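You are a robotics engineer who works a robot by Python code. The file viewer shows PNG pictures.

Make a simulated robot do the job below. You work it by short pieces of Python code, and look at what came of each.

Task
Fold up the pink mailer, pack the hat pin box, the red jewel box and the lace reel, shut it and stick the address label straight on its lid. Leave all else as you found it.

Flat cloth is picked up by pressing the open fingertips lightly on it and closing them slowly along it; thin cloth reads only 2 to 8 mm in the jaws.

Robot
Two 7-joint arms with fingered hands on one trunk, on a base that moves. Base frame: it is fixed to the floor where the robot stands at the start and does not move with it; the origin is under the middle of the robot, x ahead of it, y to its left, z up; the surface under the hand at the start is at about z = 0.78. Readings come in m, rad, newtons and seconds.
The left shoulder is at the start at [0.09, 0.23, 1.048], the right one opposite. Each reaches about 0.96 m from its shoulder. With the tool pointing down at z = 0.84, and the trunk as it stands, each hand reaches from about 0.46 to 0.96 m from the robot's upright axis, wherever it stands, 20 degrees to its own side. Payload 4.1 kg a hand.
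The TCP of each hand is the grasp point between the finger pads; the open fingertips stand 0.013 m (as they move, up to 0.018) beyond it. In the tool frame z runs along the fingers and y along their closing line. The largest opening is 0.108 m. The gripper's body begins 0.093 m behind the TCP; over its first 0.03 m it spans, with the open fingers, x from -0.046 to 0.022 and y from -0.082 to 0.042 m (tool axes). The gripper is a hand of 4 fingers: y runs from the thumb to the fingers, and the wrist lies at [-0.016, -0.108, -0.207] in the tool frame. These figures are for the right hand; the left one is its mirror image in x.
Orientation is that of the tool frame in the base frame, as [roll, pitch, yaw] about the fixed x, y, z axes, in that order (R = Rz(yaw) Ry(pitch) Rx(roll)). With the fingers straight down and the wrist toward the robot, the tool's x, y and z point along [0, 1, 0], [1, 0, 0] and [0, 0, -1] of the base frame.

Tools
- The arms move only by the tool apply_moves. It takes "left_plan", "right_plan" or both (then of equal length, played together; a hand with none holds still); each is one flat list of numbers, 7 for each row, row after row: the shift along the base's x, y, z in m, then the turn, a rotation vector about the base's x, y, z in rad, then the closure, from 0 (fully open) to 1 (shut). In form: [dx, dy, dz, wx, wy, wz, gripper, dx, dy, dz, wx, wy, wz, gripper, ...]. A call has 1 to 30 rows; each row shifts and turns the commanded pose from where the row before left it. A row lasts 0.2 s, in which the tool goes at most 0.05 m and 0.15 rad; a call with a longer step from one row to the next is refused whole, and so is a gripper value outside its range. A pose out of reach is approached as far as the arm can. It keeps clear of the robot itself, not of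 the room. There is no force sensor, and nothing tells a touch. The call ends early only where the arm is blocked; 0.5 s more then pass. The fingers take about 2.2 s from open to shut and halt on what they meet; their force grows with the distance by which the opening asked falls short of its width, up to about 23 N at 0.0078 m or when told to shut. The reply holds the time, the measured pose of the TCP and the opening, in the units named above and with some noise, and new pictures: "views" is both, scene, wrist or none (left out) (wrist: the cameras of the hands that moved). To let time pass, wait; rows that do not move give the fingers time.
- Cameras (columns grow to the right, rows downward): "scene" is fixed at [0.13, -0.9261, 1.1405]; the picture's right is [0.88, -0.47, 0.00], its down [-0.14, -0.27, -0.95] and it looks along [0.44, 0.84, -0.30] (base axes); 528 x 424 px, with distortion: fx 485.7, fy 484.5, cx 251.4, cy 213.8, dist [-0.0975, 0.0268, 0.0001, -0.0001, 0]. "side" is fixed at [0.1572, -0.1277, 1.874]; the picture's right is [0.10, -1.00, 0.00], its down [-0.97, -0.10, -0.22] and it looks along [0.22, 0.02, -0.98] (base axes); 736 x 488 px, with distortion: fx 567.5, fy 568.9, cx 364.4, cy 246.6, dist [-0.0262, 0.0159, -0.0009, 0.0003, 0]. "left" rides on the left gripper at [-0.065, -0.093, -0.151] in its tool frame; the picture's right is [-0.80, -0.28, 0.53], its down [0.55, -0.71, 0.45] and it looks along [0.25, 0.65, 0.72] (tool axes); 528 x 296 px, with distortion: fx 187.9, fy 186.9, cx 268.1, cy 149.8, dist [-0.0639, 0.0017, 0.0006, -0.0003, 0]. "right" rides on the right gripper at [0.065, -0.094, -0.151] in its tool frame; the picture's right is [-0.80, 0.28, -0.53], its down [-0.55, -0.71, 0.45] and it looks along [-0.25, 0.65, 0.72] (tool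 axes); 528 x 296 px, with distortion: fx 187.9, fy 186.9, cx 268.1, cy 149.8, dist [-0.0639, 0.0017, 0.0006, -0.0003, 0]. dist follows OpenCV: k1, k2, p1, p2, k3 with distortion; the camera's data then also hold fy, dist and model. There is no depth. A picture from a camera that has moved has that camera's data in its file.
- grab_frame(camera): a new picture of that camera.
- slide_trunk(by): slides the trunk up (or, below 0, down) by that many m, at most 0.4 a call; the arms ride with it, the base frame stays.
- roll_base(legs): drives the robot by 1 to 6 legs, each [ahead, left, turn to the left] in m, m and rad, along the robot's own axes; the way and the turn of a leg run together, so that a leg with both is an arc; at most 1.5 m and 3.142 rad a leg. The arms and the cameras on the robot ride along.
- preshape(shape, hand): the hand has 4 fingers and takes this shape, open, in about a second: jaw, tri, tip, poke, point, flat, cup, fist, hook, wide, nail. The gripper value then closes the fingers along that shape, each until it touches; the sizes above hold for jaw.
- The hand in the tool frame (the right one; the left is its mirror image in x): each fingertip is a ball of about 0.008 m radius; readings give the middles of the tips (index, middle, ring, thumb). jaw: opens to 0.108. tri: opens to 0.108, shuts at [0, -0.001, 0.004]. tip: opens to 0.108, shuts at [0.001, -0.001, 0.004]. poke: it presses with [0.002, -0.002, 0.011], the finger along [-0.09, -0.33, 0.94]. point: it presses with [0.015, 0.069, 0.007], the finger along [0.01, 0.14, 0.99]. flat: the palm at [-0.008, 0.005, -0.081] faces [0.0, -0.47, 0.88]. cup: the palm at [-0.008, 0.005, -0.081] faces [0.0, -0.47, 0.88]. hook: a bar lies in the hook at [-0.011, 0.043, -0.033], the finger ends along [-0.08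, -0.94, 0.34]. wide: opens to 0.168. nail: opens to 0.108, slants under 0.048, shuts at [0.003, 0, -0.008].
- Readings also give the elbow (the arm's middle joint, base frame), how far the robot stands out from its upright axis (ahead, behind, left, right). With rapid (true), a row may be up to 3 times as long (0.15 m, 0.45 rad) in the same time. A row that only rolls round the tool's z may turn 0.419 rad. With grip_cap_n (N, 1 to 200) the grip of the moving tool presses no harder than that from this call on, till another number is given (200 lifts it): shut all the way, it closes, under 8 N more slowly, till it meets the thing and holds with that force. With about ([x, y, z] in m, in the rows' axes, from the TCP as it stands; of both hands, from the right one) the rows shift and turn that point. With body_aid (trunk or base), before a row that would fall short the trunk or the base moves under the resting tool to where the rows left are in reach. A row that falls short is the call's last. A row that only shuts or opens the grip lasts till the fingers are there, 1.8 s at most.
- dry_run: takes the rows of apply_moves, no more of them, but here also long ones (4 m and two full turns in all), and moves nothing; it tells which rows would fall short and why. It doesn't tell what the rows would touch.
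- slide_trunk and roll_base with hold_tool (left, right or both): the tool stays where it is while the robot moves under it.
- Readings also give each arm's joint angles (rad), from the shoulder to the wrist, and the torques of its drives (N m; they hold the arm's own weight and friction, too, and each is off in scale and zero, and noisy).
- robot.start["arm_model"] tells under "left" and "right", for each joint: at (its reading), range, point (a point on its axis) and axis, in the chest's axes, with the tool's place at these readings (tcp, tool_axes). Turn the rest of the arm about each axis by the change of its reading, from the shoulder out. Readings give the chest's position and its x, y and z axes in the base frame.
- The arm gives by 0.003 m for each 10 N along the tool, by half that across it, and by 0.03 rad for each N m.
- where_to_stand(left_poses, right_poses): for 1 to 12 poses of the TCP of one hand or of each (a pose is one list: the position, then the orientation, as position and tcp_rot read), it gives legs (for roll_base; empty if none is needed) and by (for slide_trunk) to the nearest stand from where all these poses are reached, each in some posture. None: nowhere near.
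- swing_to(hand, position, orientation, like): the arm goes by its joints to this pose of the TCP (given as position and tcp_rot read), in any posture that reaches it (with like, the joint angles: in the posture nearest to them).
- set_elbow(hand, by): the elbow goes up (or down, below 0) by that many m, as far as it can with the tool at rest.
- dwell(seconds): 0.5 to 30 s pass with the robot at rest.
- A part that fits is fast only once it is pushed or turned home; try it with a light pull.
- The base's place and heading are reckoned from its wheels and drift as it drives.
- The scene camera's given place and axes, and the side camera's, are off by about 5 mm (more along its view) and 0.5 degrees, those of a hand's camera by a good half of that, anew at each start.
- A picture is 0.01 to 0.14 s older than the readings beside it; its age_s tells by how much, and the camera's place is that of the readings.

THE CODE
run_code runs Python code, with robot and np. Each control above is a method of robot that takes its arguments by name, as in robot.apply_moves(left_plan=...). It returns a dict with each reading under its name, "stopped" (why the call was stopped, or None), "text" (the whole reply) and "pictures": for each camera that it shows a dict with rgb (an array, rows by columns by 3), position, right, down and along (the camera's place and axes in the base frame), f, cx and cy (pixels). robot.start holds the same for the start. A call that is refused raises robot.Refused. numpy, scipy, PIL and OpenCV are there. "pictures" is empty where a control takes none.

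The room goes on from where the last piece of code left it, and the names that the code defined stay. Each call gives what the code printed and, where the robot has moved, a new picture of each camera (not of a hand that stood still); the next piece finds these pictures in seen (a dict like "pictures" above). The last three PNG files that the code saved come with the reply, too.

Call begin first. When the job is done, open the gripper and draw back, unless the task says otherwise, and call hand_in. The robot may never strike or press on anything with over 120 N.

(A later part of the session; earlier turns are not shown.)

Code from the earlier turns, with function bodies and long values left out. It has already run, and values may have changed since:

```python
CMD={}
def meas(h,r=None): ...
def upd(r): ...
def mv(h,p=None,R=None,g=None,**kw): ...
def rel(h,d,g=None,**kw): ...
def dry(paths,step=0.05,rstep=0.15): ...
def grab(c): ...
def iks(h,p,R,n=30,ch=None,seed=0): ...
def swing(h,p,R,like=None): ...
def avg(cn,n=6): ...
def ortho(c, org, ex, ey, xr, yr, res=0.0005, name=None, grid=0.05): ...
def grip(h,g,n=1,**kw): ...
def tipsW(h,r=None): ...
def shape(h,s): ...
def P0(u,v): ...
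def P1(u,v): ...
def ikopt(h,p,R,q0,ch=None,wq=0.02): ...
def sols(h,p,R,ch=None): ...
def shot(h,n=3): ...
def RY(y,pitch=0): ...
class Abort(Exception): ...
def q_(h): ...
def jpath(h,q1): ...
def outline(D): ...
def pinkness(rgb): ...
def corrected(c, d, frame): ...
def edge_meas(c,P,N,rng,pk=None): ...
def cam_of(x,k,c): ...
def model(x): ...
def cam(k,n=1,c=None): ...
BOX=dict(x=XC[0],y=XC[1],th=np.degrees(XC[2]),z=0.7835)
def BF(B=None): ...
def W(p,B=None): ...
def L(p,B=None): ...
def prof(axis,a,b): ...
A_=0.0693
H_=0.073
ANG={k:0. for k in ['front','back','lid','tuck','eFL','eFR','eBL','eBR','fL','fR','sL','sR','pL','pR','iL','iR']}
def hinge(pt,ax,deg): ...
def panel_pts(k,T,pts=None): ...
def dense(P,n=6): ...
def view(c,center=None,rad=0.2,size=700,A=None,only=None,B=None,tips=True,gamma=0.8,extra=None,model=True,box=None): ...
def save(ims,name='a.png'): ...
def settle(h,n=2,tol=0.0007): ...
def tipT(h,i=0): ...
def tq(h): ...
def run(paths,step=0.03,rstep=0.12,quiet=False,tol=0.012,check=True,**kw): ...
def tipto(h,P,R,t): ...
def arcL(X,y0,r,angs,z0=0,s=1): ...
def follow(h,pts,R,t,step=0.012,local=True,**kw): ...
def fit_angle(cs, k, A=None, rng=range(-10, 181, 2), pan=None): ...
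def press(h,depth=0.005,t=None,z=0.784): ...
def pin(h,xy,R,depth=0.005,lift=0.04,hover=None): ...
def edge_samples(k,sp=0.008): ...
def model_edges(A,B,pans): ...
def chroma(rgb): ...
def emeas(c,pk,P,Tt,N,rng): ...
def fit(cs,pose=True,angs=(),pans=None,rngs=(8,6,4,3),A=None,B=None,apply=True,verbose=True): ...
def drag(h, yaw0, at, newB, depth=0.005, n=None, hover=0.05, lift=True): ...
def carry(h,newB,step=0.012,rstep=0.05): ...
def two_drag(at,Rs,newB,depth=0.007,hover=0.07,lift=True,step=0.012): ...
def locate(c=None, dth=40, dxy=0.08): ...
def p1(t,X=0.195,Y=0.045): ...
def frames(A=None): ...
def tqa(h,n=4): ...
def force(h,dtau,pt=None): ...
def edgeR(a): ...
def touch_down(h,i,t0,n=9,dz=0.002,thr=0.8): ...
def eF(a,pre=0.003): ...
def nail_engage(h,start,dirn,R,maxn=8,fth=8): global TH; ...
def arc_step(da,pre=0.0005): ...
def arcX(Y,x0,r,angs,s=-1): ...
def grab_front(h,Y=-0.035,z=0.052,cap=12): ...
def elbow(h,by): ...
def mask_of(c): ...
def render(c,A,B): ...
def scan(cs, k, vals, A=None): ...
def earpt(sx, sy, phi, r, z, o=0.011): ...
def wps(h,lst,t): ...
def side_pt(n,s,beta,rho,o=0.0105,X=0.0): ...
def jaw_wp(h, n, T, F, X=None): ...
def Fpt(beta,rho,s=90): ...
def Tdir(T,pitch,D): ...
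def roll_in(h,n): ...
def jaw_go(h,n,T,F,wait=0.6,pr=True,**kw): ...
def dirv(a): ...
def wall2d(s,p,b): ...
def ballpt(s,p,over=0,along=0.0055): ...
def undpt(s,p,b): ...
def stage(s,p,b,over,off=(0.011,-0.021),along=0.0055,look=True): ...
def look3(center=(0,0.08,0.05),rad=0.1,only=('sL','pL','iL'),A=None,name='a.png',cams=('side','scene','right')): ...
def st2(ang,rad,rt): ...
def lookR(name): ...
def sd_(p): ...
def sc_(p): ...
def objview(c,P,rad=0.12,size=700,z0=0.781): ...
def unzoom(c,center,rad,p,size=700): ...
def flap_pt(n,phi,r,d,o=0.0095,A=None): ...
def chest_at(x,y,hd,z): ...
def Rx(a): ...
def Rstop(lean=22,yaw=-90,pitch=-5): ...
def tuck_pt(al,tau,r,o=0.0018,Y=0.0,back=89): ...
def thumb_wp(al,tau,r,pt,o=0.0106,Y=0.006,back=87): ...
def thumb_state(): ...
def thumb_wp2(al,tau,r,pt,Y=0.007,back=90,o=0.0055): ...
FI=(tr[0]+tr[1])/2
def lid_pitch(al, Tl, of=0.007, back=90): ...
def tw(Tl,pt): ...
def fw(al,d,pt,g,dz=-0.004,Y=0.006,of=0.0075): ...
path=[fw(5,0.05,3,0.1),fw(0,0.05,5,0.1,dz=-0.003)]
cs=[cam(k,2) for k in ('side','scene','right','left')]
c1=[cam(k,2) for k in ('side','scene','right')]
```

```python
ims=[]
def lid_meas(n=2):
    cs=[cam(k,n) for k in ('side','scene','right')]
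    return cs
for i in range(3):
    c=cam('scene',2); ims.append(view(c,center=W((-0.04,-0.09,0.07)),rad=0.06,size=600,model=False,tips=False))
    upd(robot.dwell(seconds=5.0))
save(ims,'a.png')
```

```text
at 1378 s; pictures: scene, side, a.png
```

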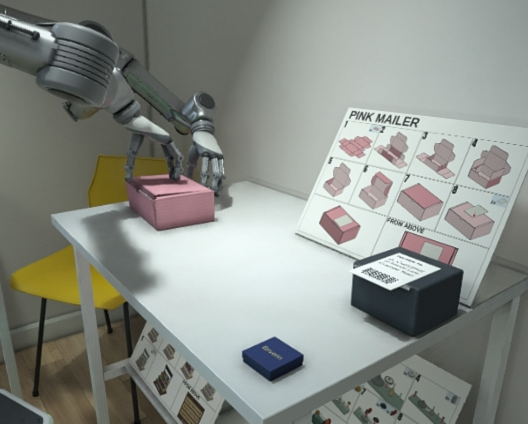

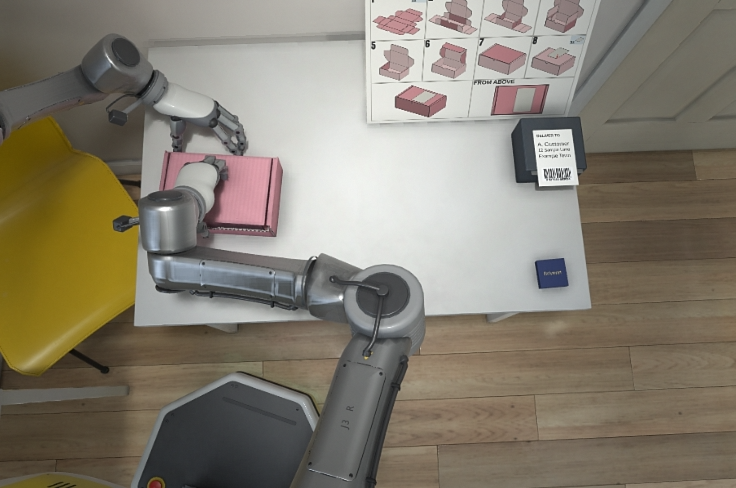

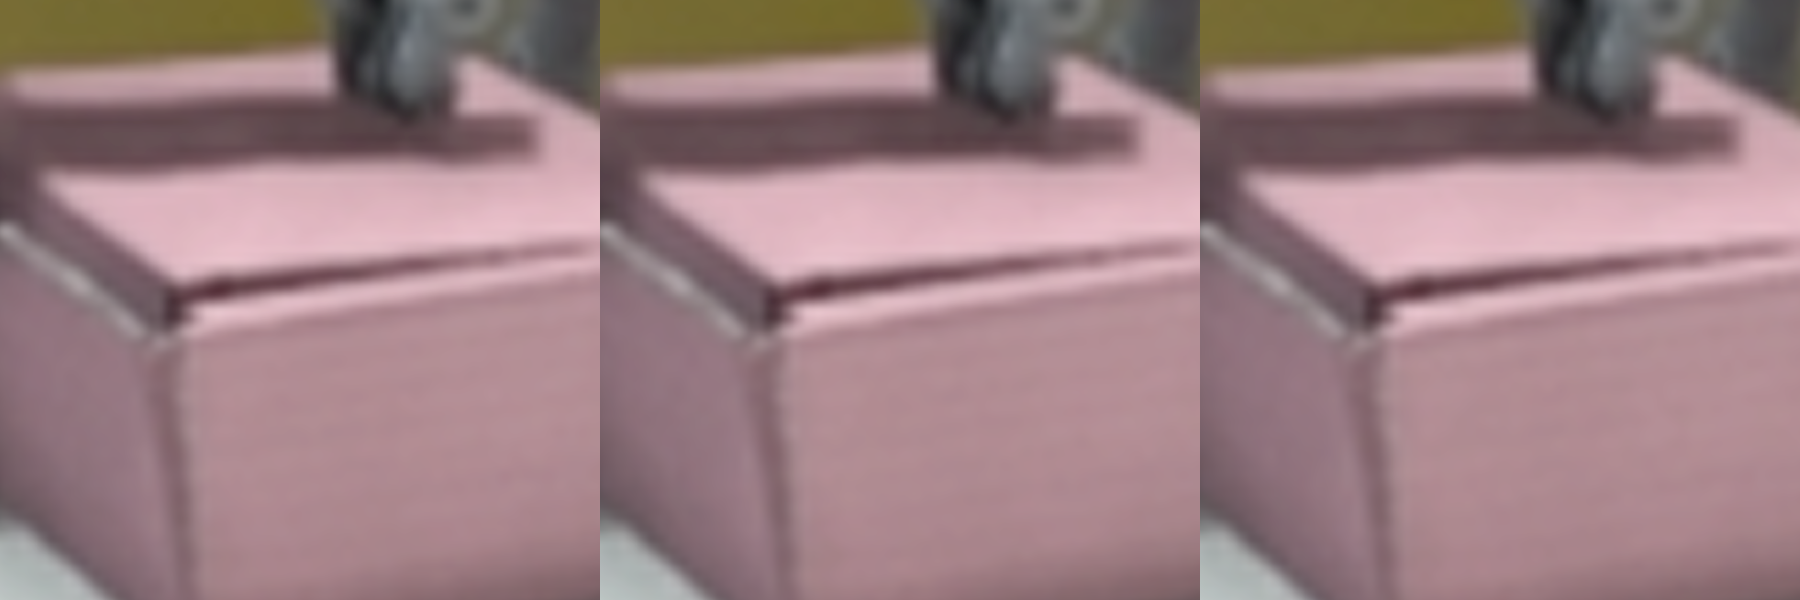

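```python
rel('right',(0,0,0.02),step=0.003)
c=cam('scene',2); im0=view(c,center=W((-0.04,-0.09,0.07)),rad=0.06,size=600,model=False,tips=False)
rel('left',(0.025,0,0.0),step=0.01)
rel('left',(0,0,0.08))
run({'left':[(W((0.03,0.30,0.18)),RY(BOX['th']-90,-8))],'right':[(W((0.0,-0.17,0.2)),RY(BOX['th']+20,-5))]})
cs=[cam(k,3) for k in ('side','scene','right','left')]
save([view(c,center=W((0,0.0,0.06)),rad=0.15,size=600,model=False) for c in cs[:3]],'a.png')
save([im0,view(cs[1],center=W((-0.04,-0.09,0.07)),rad=0.06,size=600,model=False,tips=False),view(cs[3],center=W((0,0.0,0.06)),rad=0.15,size=600,model=False)],'b.png')
```

```text
right p [0.4333 0.1898 0.9013] err [-1.5  3.5  0. ] rerr [-0.3 -0.1  0. ] w 0.0976 jaw q [ 1.23  0.32 -1.5   1.78  0.63 -1.39  1.58]
left p [0.5813 0.2196 0.8302] err [-0.   0.9 -0.3] rerr [-0.1  0.   0.3] w 0.1058 jaw q [ 1.23  0.57 -2.12  0.54  0.03  1.13  1.62]
left p [0.5819 0.2187 0.9123] err [ 0.6 -0.   1.8] rerr [-0.1 -0.1  0.2] w 0.1058 jaw q [ 1.38  0.72 -2.09  0.8  -0.06  1.06  1.72]
left p [0.4915 0.4829 0.9633] err [-1.2  0.2 -0.2] rerr [-0.1  0.2  0.4] w 0.1058 jaw q [ 1.28  1.5  -1.94  1.46 -0.2   0.89  1.19]
right p [0.4773 0.0166 0.9842] err [-1.3  4.7  0.7] rerr [-0.1 -0.4 -0.3] w 0.0976 jaw q [ 1.25  0.84 -1.45  1.98  0.68 -0.9   1.12]
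at 1385 s; pictures: scene, right, left, side, a.png, b.png
```

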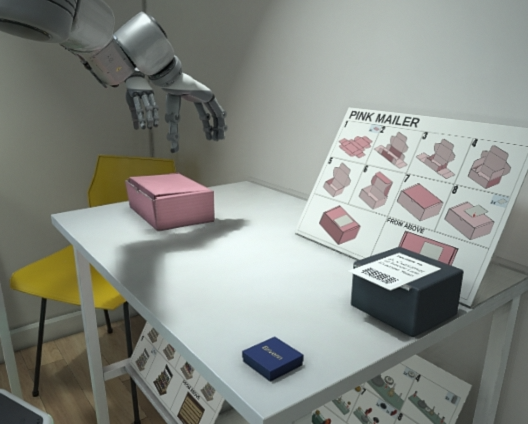

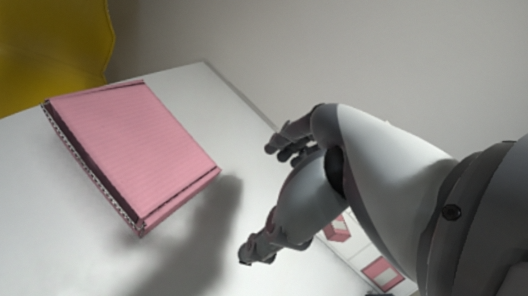

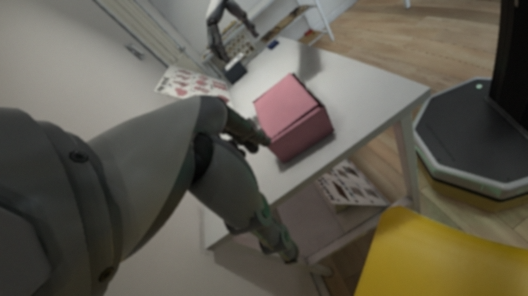

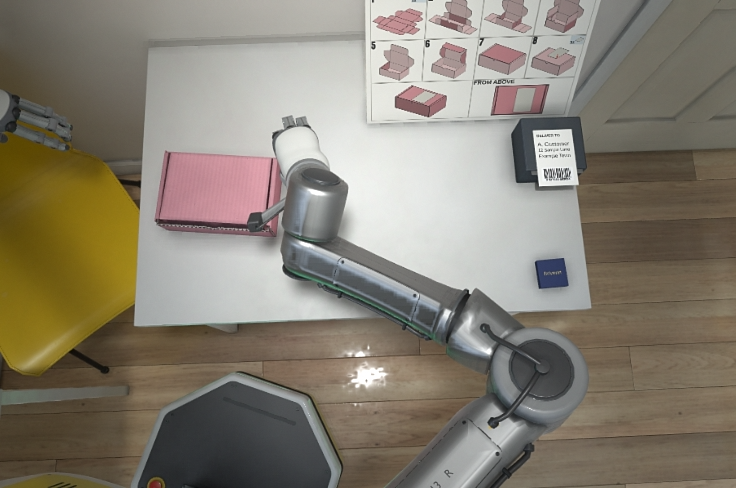

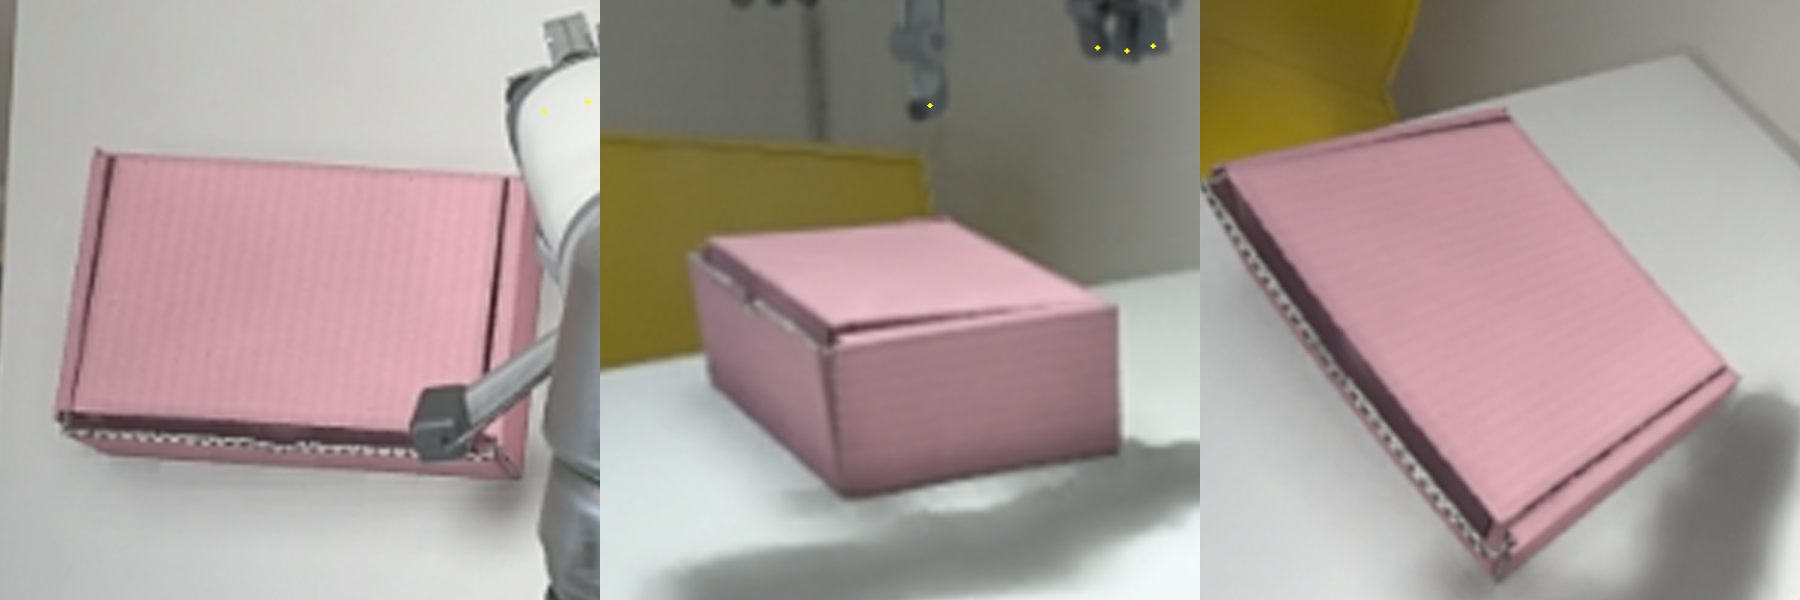

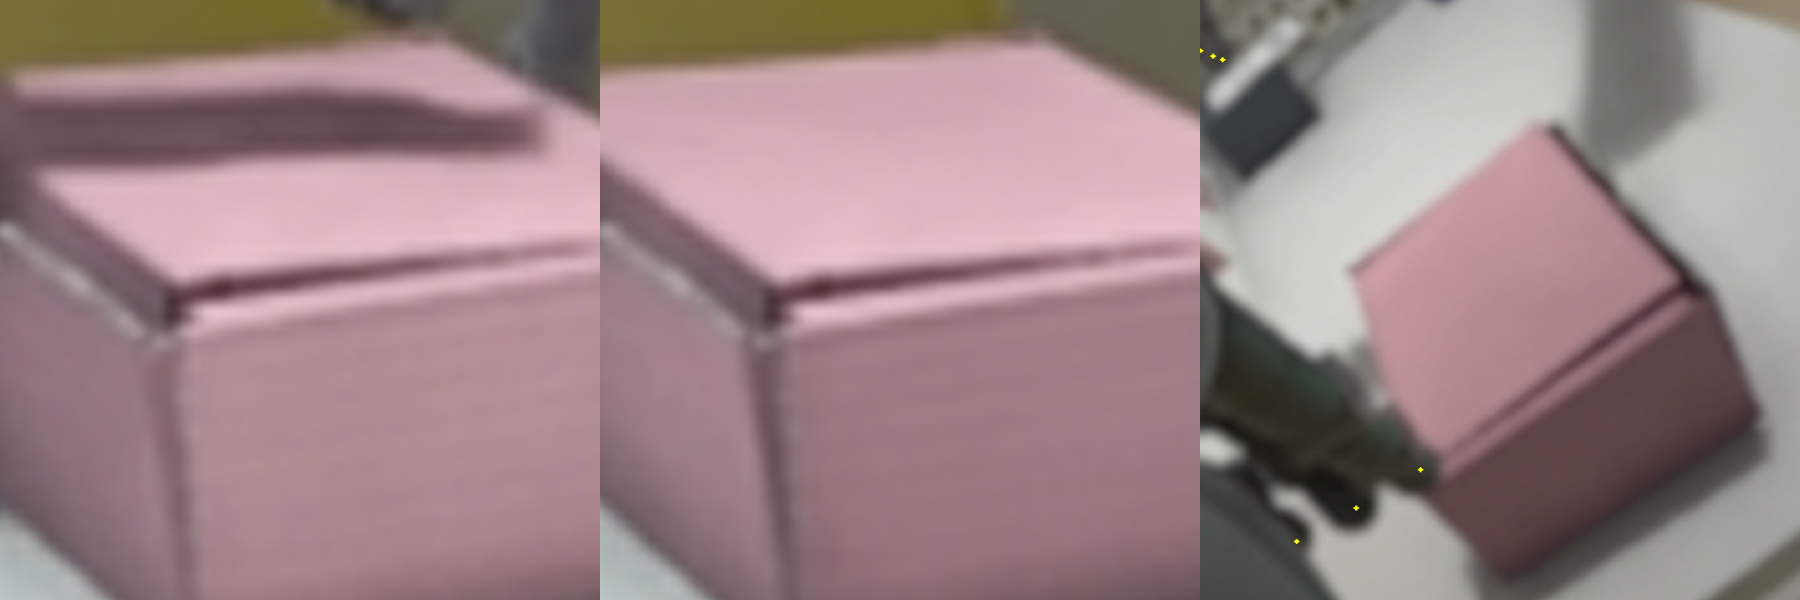

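```python
ANG.update({'front':85,'tuck':90,'back':90,'lid':87})
fit(cs[:3],angs=('back','lid'),pans=['back','lid','sR','pR','sL','pL'],rngs=(4,3,2))
save([view(c,center=W((0,0.0,0.06)),rad=0.15,size=600,only=['back','lid','sR','sL','front']) for c in cs[:3]],'b.png')
Rs=Rstop(14,-83,-3)
run({'left':[(W((0.10,0.25,0.14)),Rstop(10,-85,-5)),(W((0.12,0.17,0.09)),Rs),(W((0.11,0.033,0.06)),Rs)]})
mv('left',W((0.083,0.033,0.058)),Rs,step=0.006); settle('left')
print(L(tipsW('left')).round(4))
grip('right',0.3,1)
offs=np.zeros(3)
run({'right':[tw((-0.1,0.025,0.15),-14),tw((-0.095,0.025,0.064),-16)]},step=0.02); settle('right')
print(L(tipsW('right')).round(4))
cs=[cam(k,2) for k in ('side','scene','right')]
save([view(c,center=W((0,0.0,0.06)),rad=0.15,size=600,model=False) for c in cs[:3]],'a.png')
```

```text
fit n [109, 126, 96] med 0.23 {'x': 0.4717, 'y': 0.1832, 'th': 2.0431, 'z': 0.7835} {'back': 89.8, 'lid': 86.7}
left p [0.578  0.2189 0.8439] err [-2.5 -1.2  0.4] rerr [ 0.1 -0.1  0.4] w 0.1058 jaw q [ 1.27  0.71 -2.02  0.84 -0.1   0.87  1.62]
left p [0.5518 0.2175 0.8431] err [-1.7 -1.7  1.6] rerr [ 0.1 -0.3  0.3] w 0.1058 jaw q [ 1.28  0.78 -2.    1.01 -0.14  0.76  1.64]
[[ 0.0822 -0.0277  0.0565]
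 [ 0.1005 -0.0264  0.0527]
 [ 0.1174 -0.0241  0.0512]
 [ 0.0822  0.0944  0.0528]]
right p [0.4178 0.2167 0.861 ] err [-0.6  4.8 -2.2] rerr [-0.1 -0.  -0.3] w 0.0761 jaw q [ 1.03  0.23 -1.65  1.75  0.02 -1.44  1.76]
[[-0.0067  0.0376  0.0868]
 [-0.0063  0.0193  0.0884]
 [-0.0079  0.0031  0.0916]
 [-0.0938  0.024   0.0636]]
at 1398 s; pictures: scene, right, left, side, b.png, a.png
```

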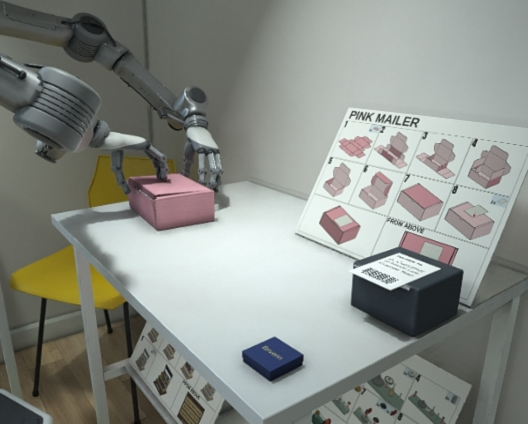

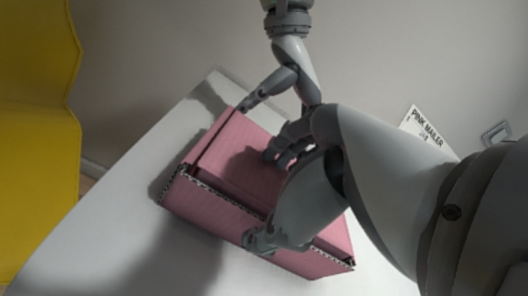

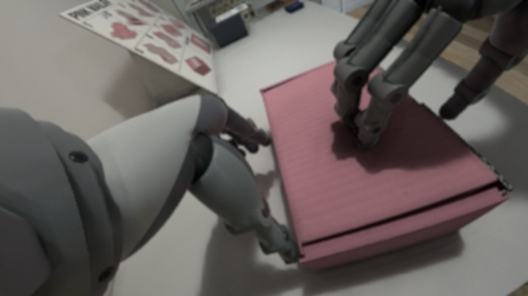

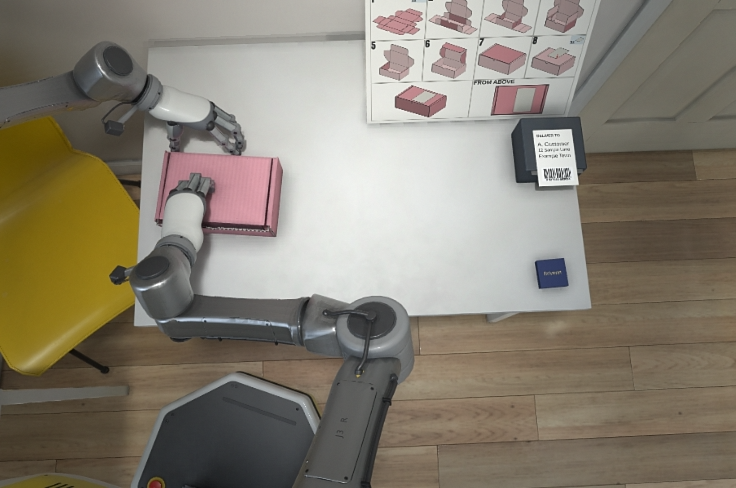

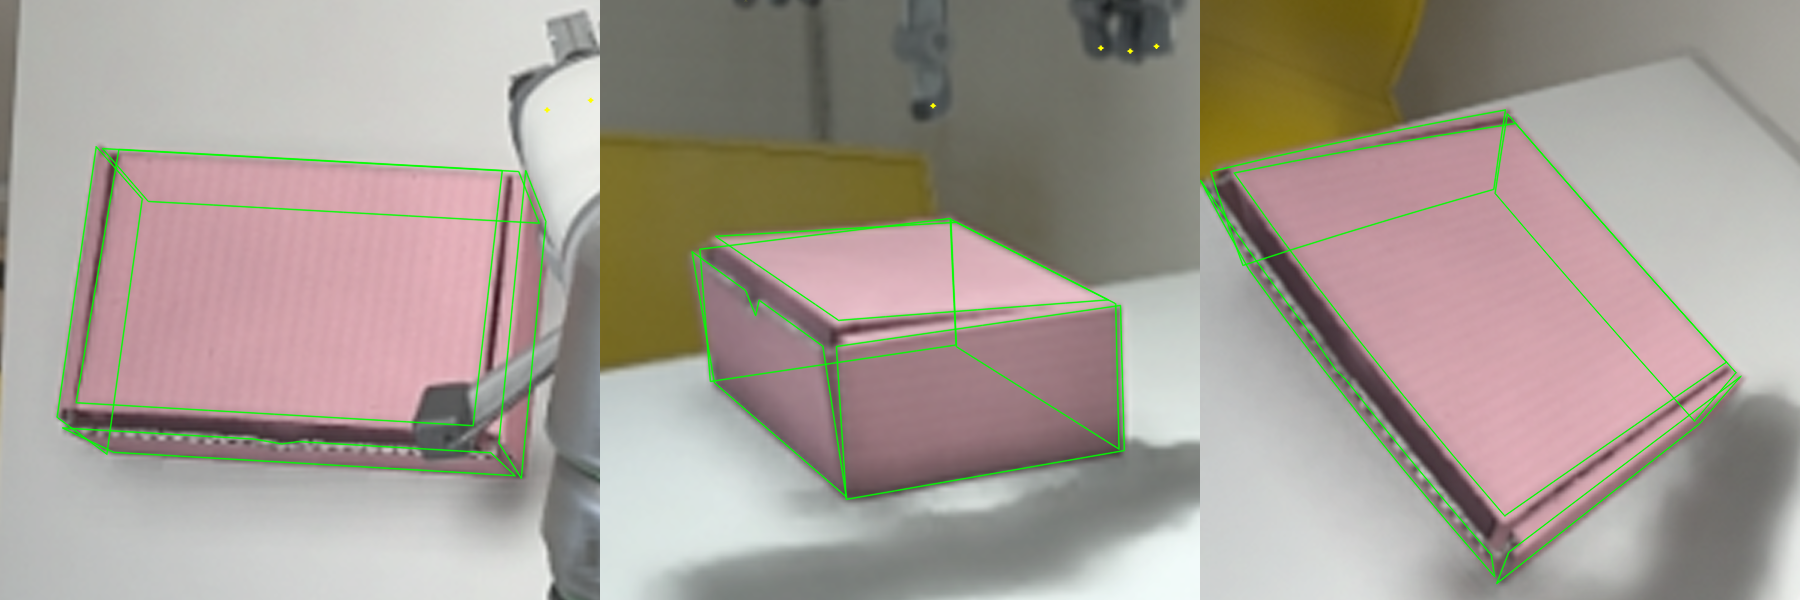

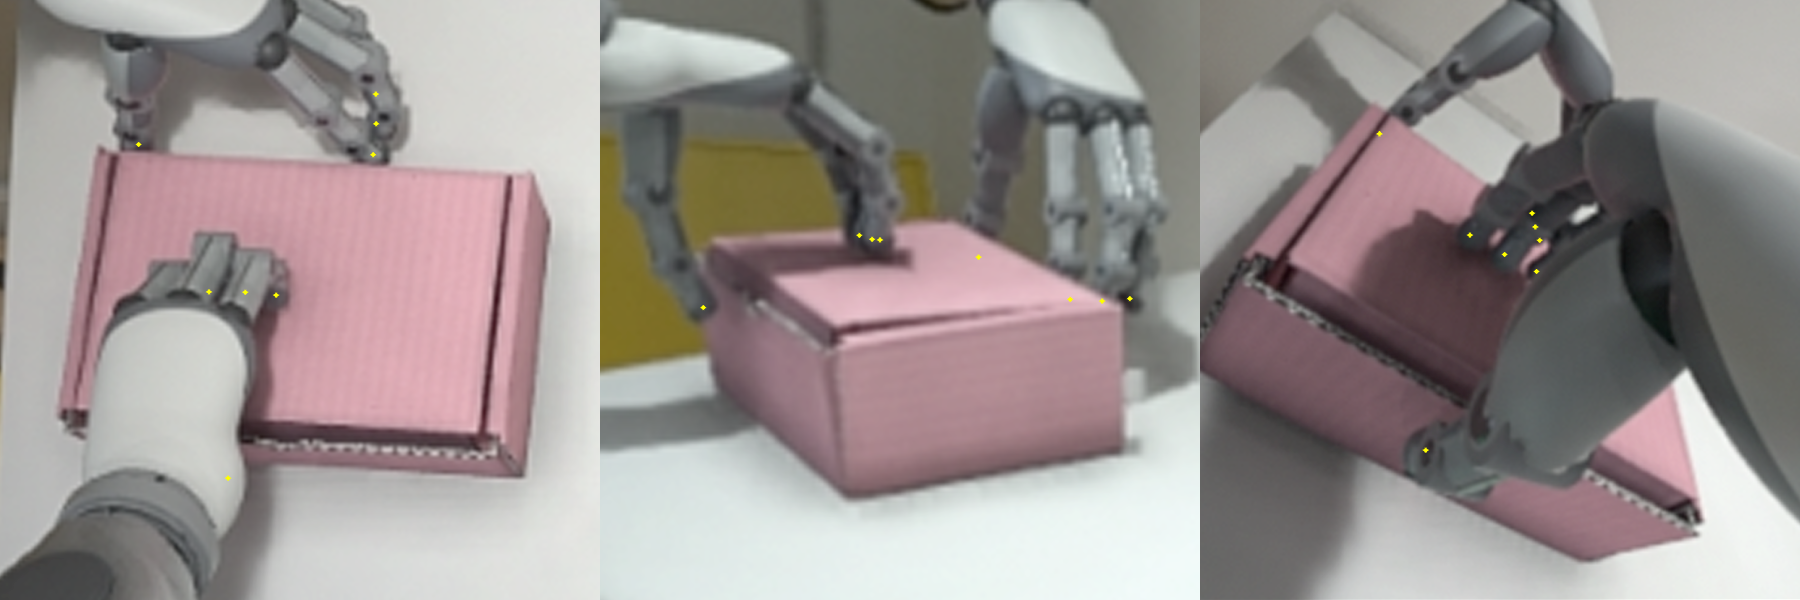

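```python
for X in (-0.082,-0.074,-0.069):
    run({'right':[tw((X,0.025,0.064),-16)]},step=0.002,quiet=True)
    print(X,L(tipsW('right')[3]).round(4),L(tipsW('left')[[0,3]]).round(4).tolist(),((meas('right')[0]-CMD['right'][0])*1000).round(1))
cs=[cam(k,2) for k in ('side','scene','right')]
save([view(c,center=W((0,0.0,0.06)),rad=0.15,size=600,model=False) for c in cs[:3]],'a.png')
```

```text
-0.082 [-0.0817  0.024   0.0642] [[0.0808, -0.0269, 0.0557], [0.0809, 0.0952, 0.0521]] [ 1.  -1.3  0. ]
-0.074 [-0.0748  0.0258  0.0644] [[0.0809, -0.0269, 0.056], [0.081, 0.0952, 0.0524]] [ 0.7 -0.3 -0.1]
-0.069 [-0.0727  0.0265  0.0639] [[0.0812, -0.0267, 0.0561], [0.0819, 0.0974, 0.053]] [-0.6 -0.1 -1.2]
at 1402 s; pictures: scene, right, side, a.png
```

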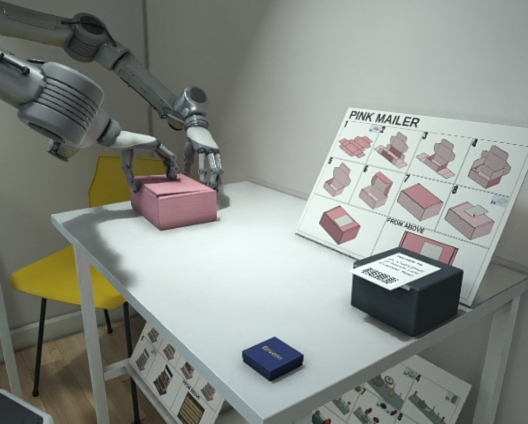

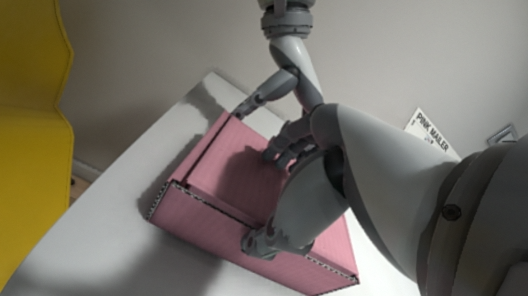

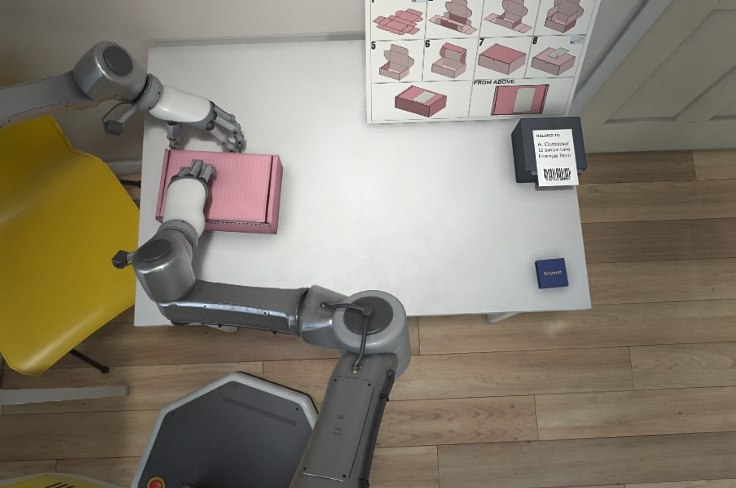

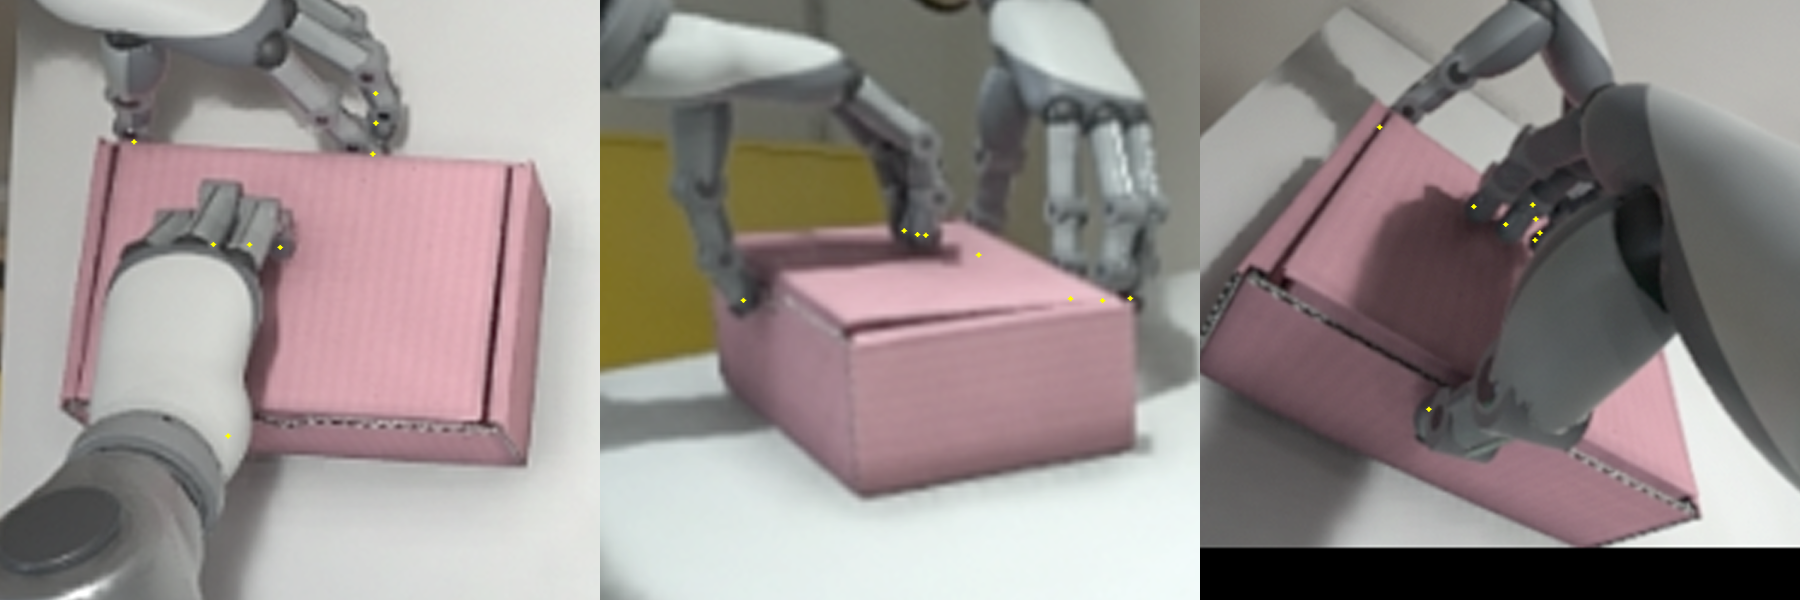

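```python
run({'right':[tw((-0.09,0.025,0.066),-16)]},step=0.004,quiet=True)
def fwp(F,pt):
    R=RY(BOX['th'],pt); return (W(np.array(F))-R@FI,R)
run({'right':[(CMD['right'][0]+[0,0,0.015],None),fwp((-0.045,0.0,0.1),-5)]},step=0.015,quiet=True); settle('right')
for z in (0.085,0.078,0.074,0.070,0.066):
    run({'right':[fwp((-0.045,0.0,z),-5)]},step=0.002,quiet=True)
    e=(meas('right')[0]-CMD['right'][0])*1000
    print(z,L(tipsW('right')[:2]).round(4).tolist(),e.round(1))
    if e[2]>6: break
cs=[cam(k,2) for k in ('side','scene','right')]
save([view(c,center=W((0,0.0,0.06)),rad=0.15,size=600,model=False) for c in cs[:3]],'a.png')
```

```text
0.085 [[-0.0451, 0.0074, 0.0834], [-0.0445, -0.0109, 0.0848]] [-0.1 -0.6  0. ]
0.078 [[-0.0452, 0.0091, 0.0772], [-0.0443, -0.0074, 0.0775]] [-0.3  1.1  0.9]
0.074 [[-0.0444, 0.0077, 0.076], [-0.0436, -0.009, 0.077]] [ 0.6 -0.3  3.3]
0.07 [[-0.0439, 0.011, 0.0771], [-0.0427, -0.0079, 0.077]] [1.5 2.1 6.7]
at 1411 s; pictures: scene, right, left, side, a.png
```

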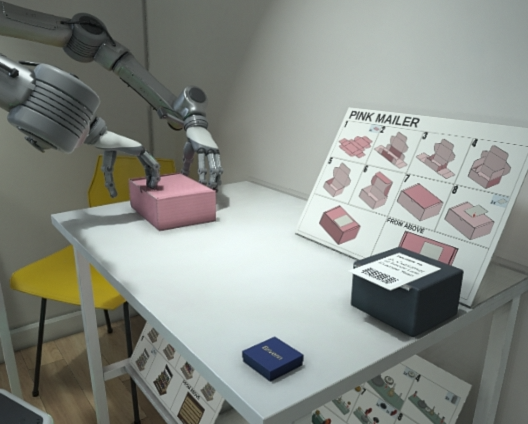

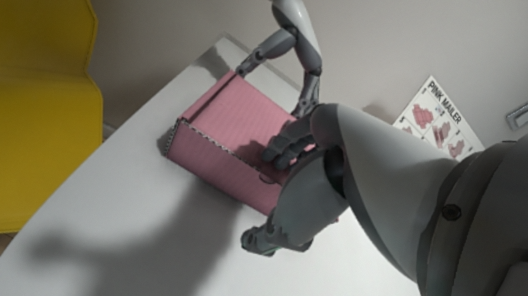

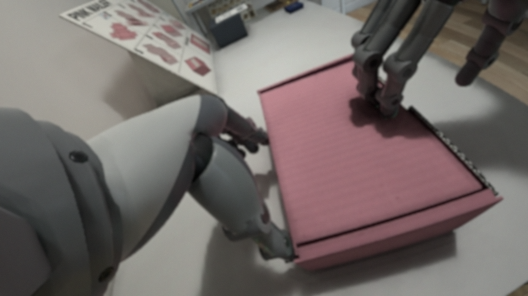

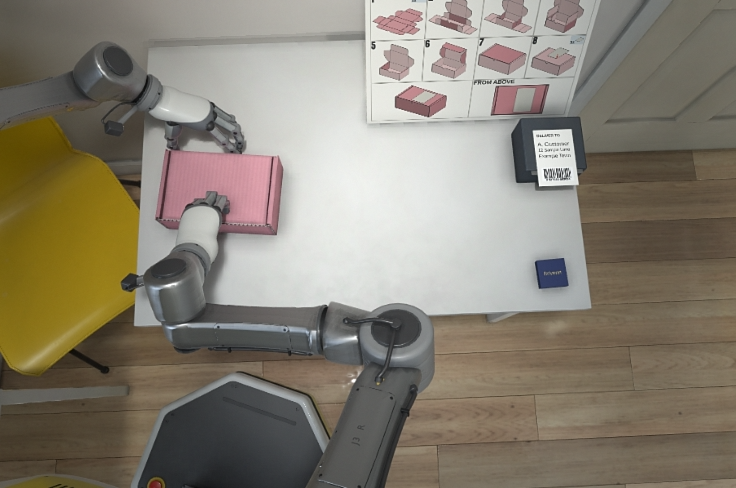

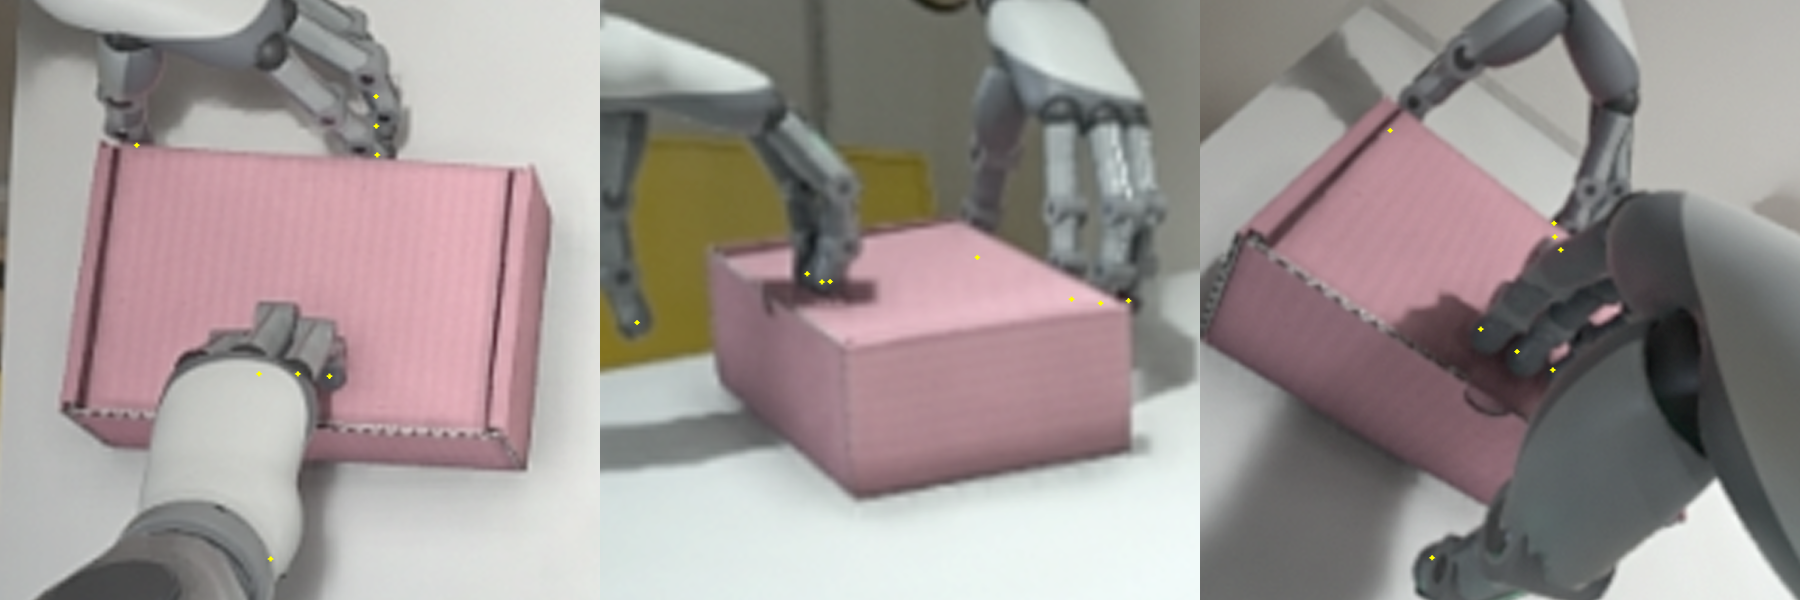

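```python
upd(robot.dwell(seconds=5))
rel('right',(0,0,0.022),step=0.001,quiet=True)
rel('right',(0,0,0.04),quiet=True)
rel('left',(0.025,0,0.0),step=0.01,quiet=True)
rel('left',(0,0,0.08),quiet=True)
run({'left':[(W((0.03,0.30,0.18)),RY(BOX['th']-90,-8))],'right':[(W((0.0,-0.2,0.2)),RY(BOX['th']+20,-5))]})
cs=[cam(k,3) for k in ('side','scene','right','left')]
ANG['front']=89
fit(cs[:3],angs=('back','lid'),pans=['back','lid','sR','pR','sL','pL'],rngs=(4,3,2))
save([view(c,center=W((0,0.0,0.06)),rad=0.15,size=600,model=False) for c in cs[:3]],'a.png')
save([im0,view(cs[1],center=W((-0.04,-0.09,0.07)),rad=0.06,size=600,model=False,tips=False),view(cs[3],center=W((0,0.0,0.06)),rad=0.15,size=600,model=False)],'b.png')
```

```text
left p [0.4914 0.4825 0.9625] err [ 0.4 -1.6 -1. ] rerr [ 0.   0.3 -0.4] w 0.1074 jaw q [ 1.22  1.48 -1.88  1.44 -0.23  0.9   1.2 ]
right p [ 0.4805 -0.0158  0.9804] err [ 1.7  0.9 -3.1] rerr [ 0.1 -0.2 -0. ] w 0.0769 jaw q [ 1.22  0.89 -1.45  1.96  0.69 -0.84  1.06]
fit n [104, 134, 109] med 0.09 {'x': 0.4757, 'y': 0.1824, 'th': 1.9306, 'z': 0.7835} {'back': 91.1, 'lid': 87.3}
at 1427 s; pictures: scene, right, left, side, a.png, b.png
```

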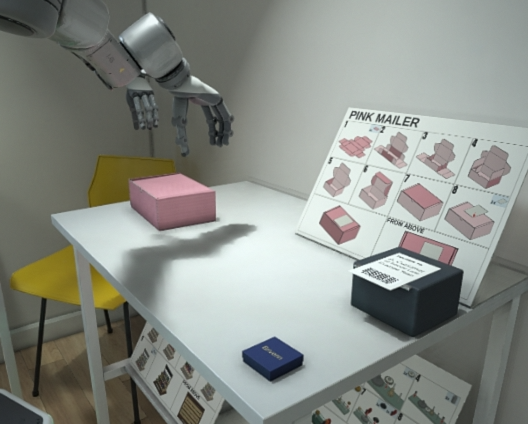

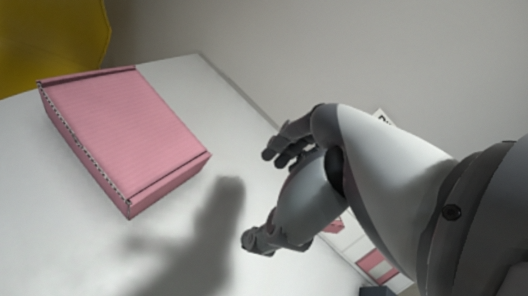

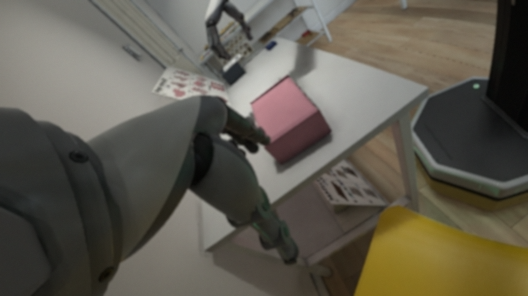

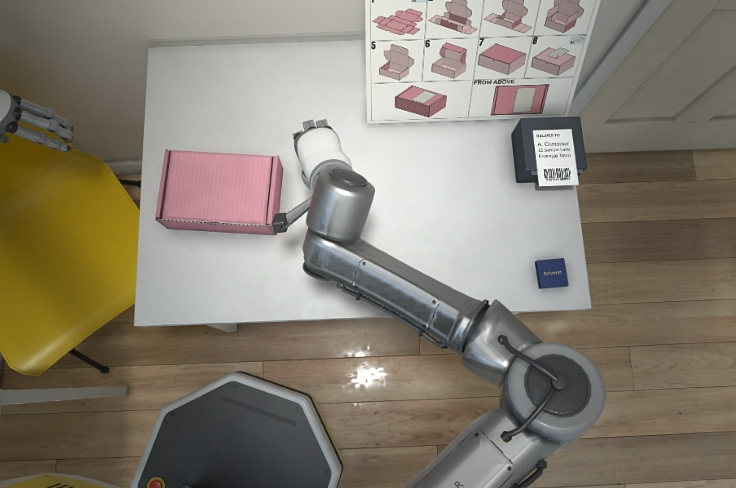

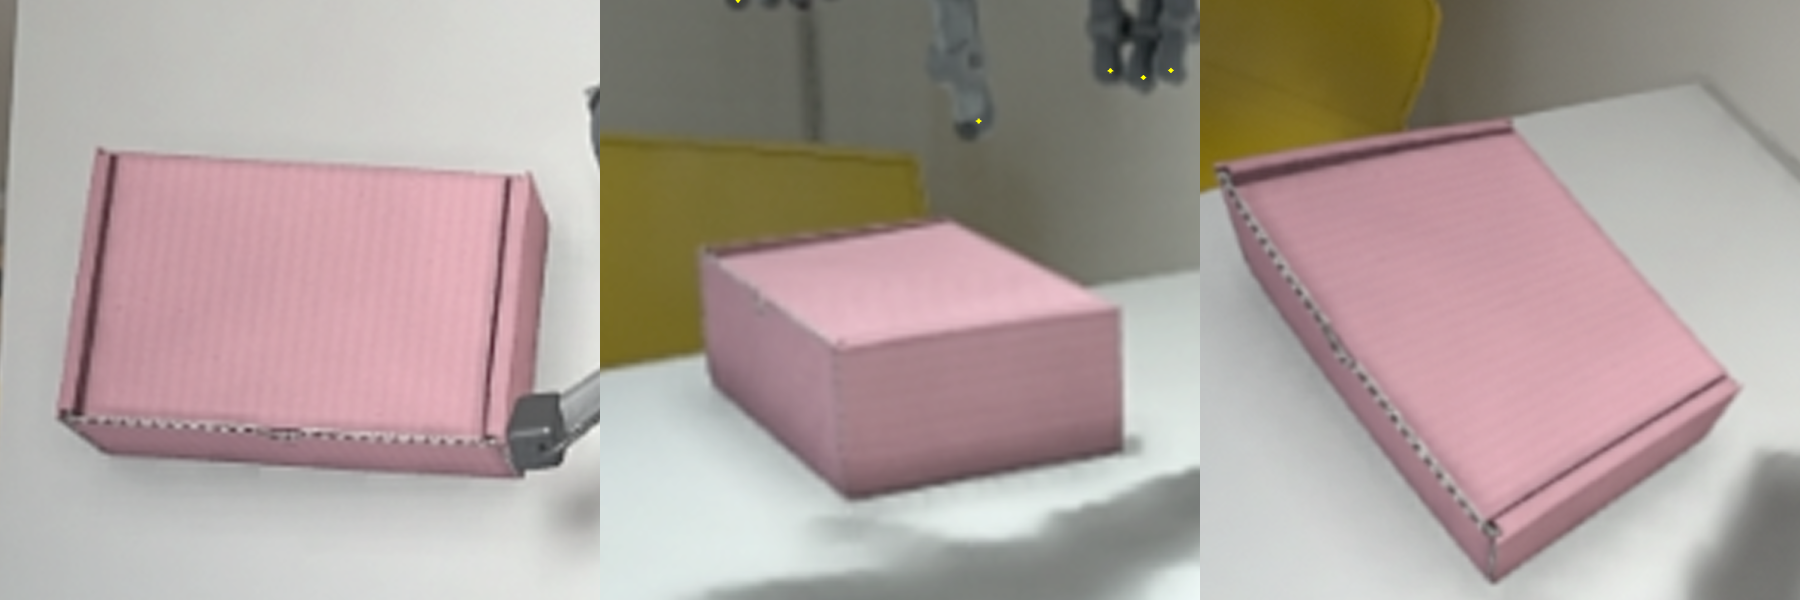

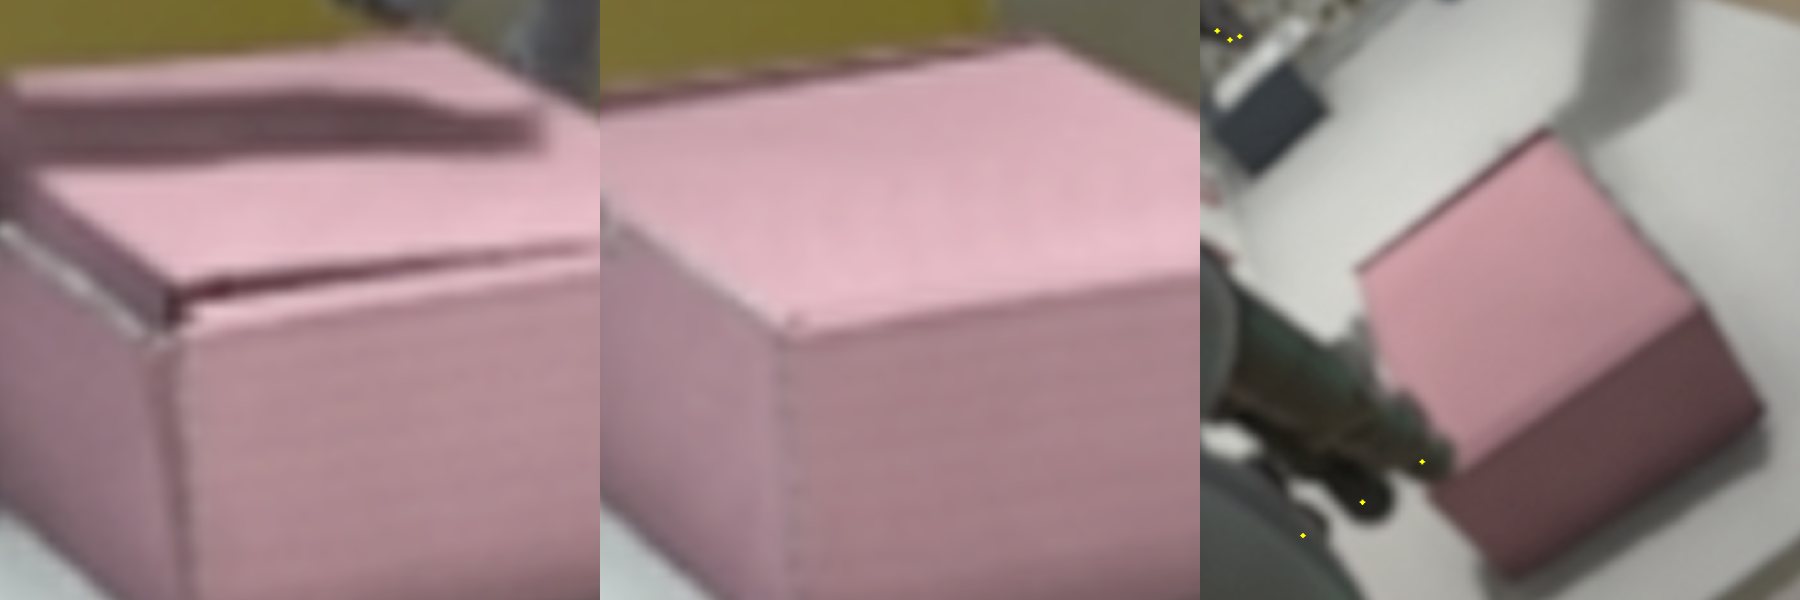

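```python
ANG.update({'lid':90.5,'back':90,'front':90})
path=[(np.array([0.42,-0.2,1.0]),RY(0,-35)),(np.array([0.45,-0.46,0.95]),RY(5,-55))]
dry({'right':path+[(np.array([0.545,-0.465,0.86]),RY(7.8,-62))]})
for s in sols('right',[0.545,-0.465,0.86],RY(7.8,-62))[:4]: print(s)
for ch in [chest_at(-0.15,0.0,-0.1,1.2),chest_at(-0.15,-0.05,0,1.2),chest_at(-0.15,0.05,-0.2,1.2)]:
    print(ch[0])
    for p,R in [([0.545,-0.465,0.86],RY(7.8,-62)),(W((-0.05,0,0.095)),RY(2,-70))]:
        print('  ',sols('right',p,R,ch)[:1])
```

```text
right hand would fall short: row 14 (row 14: the arm is stretched; short by 0.031 m and 0.035 rad; the last pose is in reach with the trunk moved by -0.05 m; with body_aid the robot looks for a place from which the rows are in reach)
right fingertips at the last pose, as now bent (base frame): [[0.568, -0.453, 0.898], [0.572, -0.47, 0.899], [0.57, -0.489, 0.901], [0.527, -0.472, 0.819]]
[-0.15  0.    1.2 ]
   [(0.99, array([ 0.21,  0.71, -0.34,  1.52,  0.98,  0.22, -0.23]), array([-0.02, -0.49,  0.92]))]
   [(0.32, array([ 0.72, -0.08, -1.38,  1.52,  1.95,  1.49, -1.62]), array([ 0.15, -0.18,  0.91]))]
[-0.15 -0.05  1.2 ]
   [(0.85, array([ 0.07,  0.55, -0.1 ,  1.66,  0.84,  0.07, -0.28]), array([-0.03, -0.49,  0.88]))]
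   [(0.27, array([ 0.73, -0.13, -1.34,  1.42,  1.94,  1.53, -1.61]), array([ 0.16, -0.18,  0.92]))]
[-0.15  0.05  1.2 ]
   [(1.18, array([ 0.42,  0.8 , -0.64,  1.33,  0.99,  0.4 , -0.06]), array([-0.01, -0.47,  0.96]))]
   [(0.37, array([ 0.72, -0.04, -1.42,  1.59,  1.97,  1.44, -1.6 ]), array([ 0.13, -0.17,  0.91]))]
at 1427 s; pictures: scene, side
```

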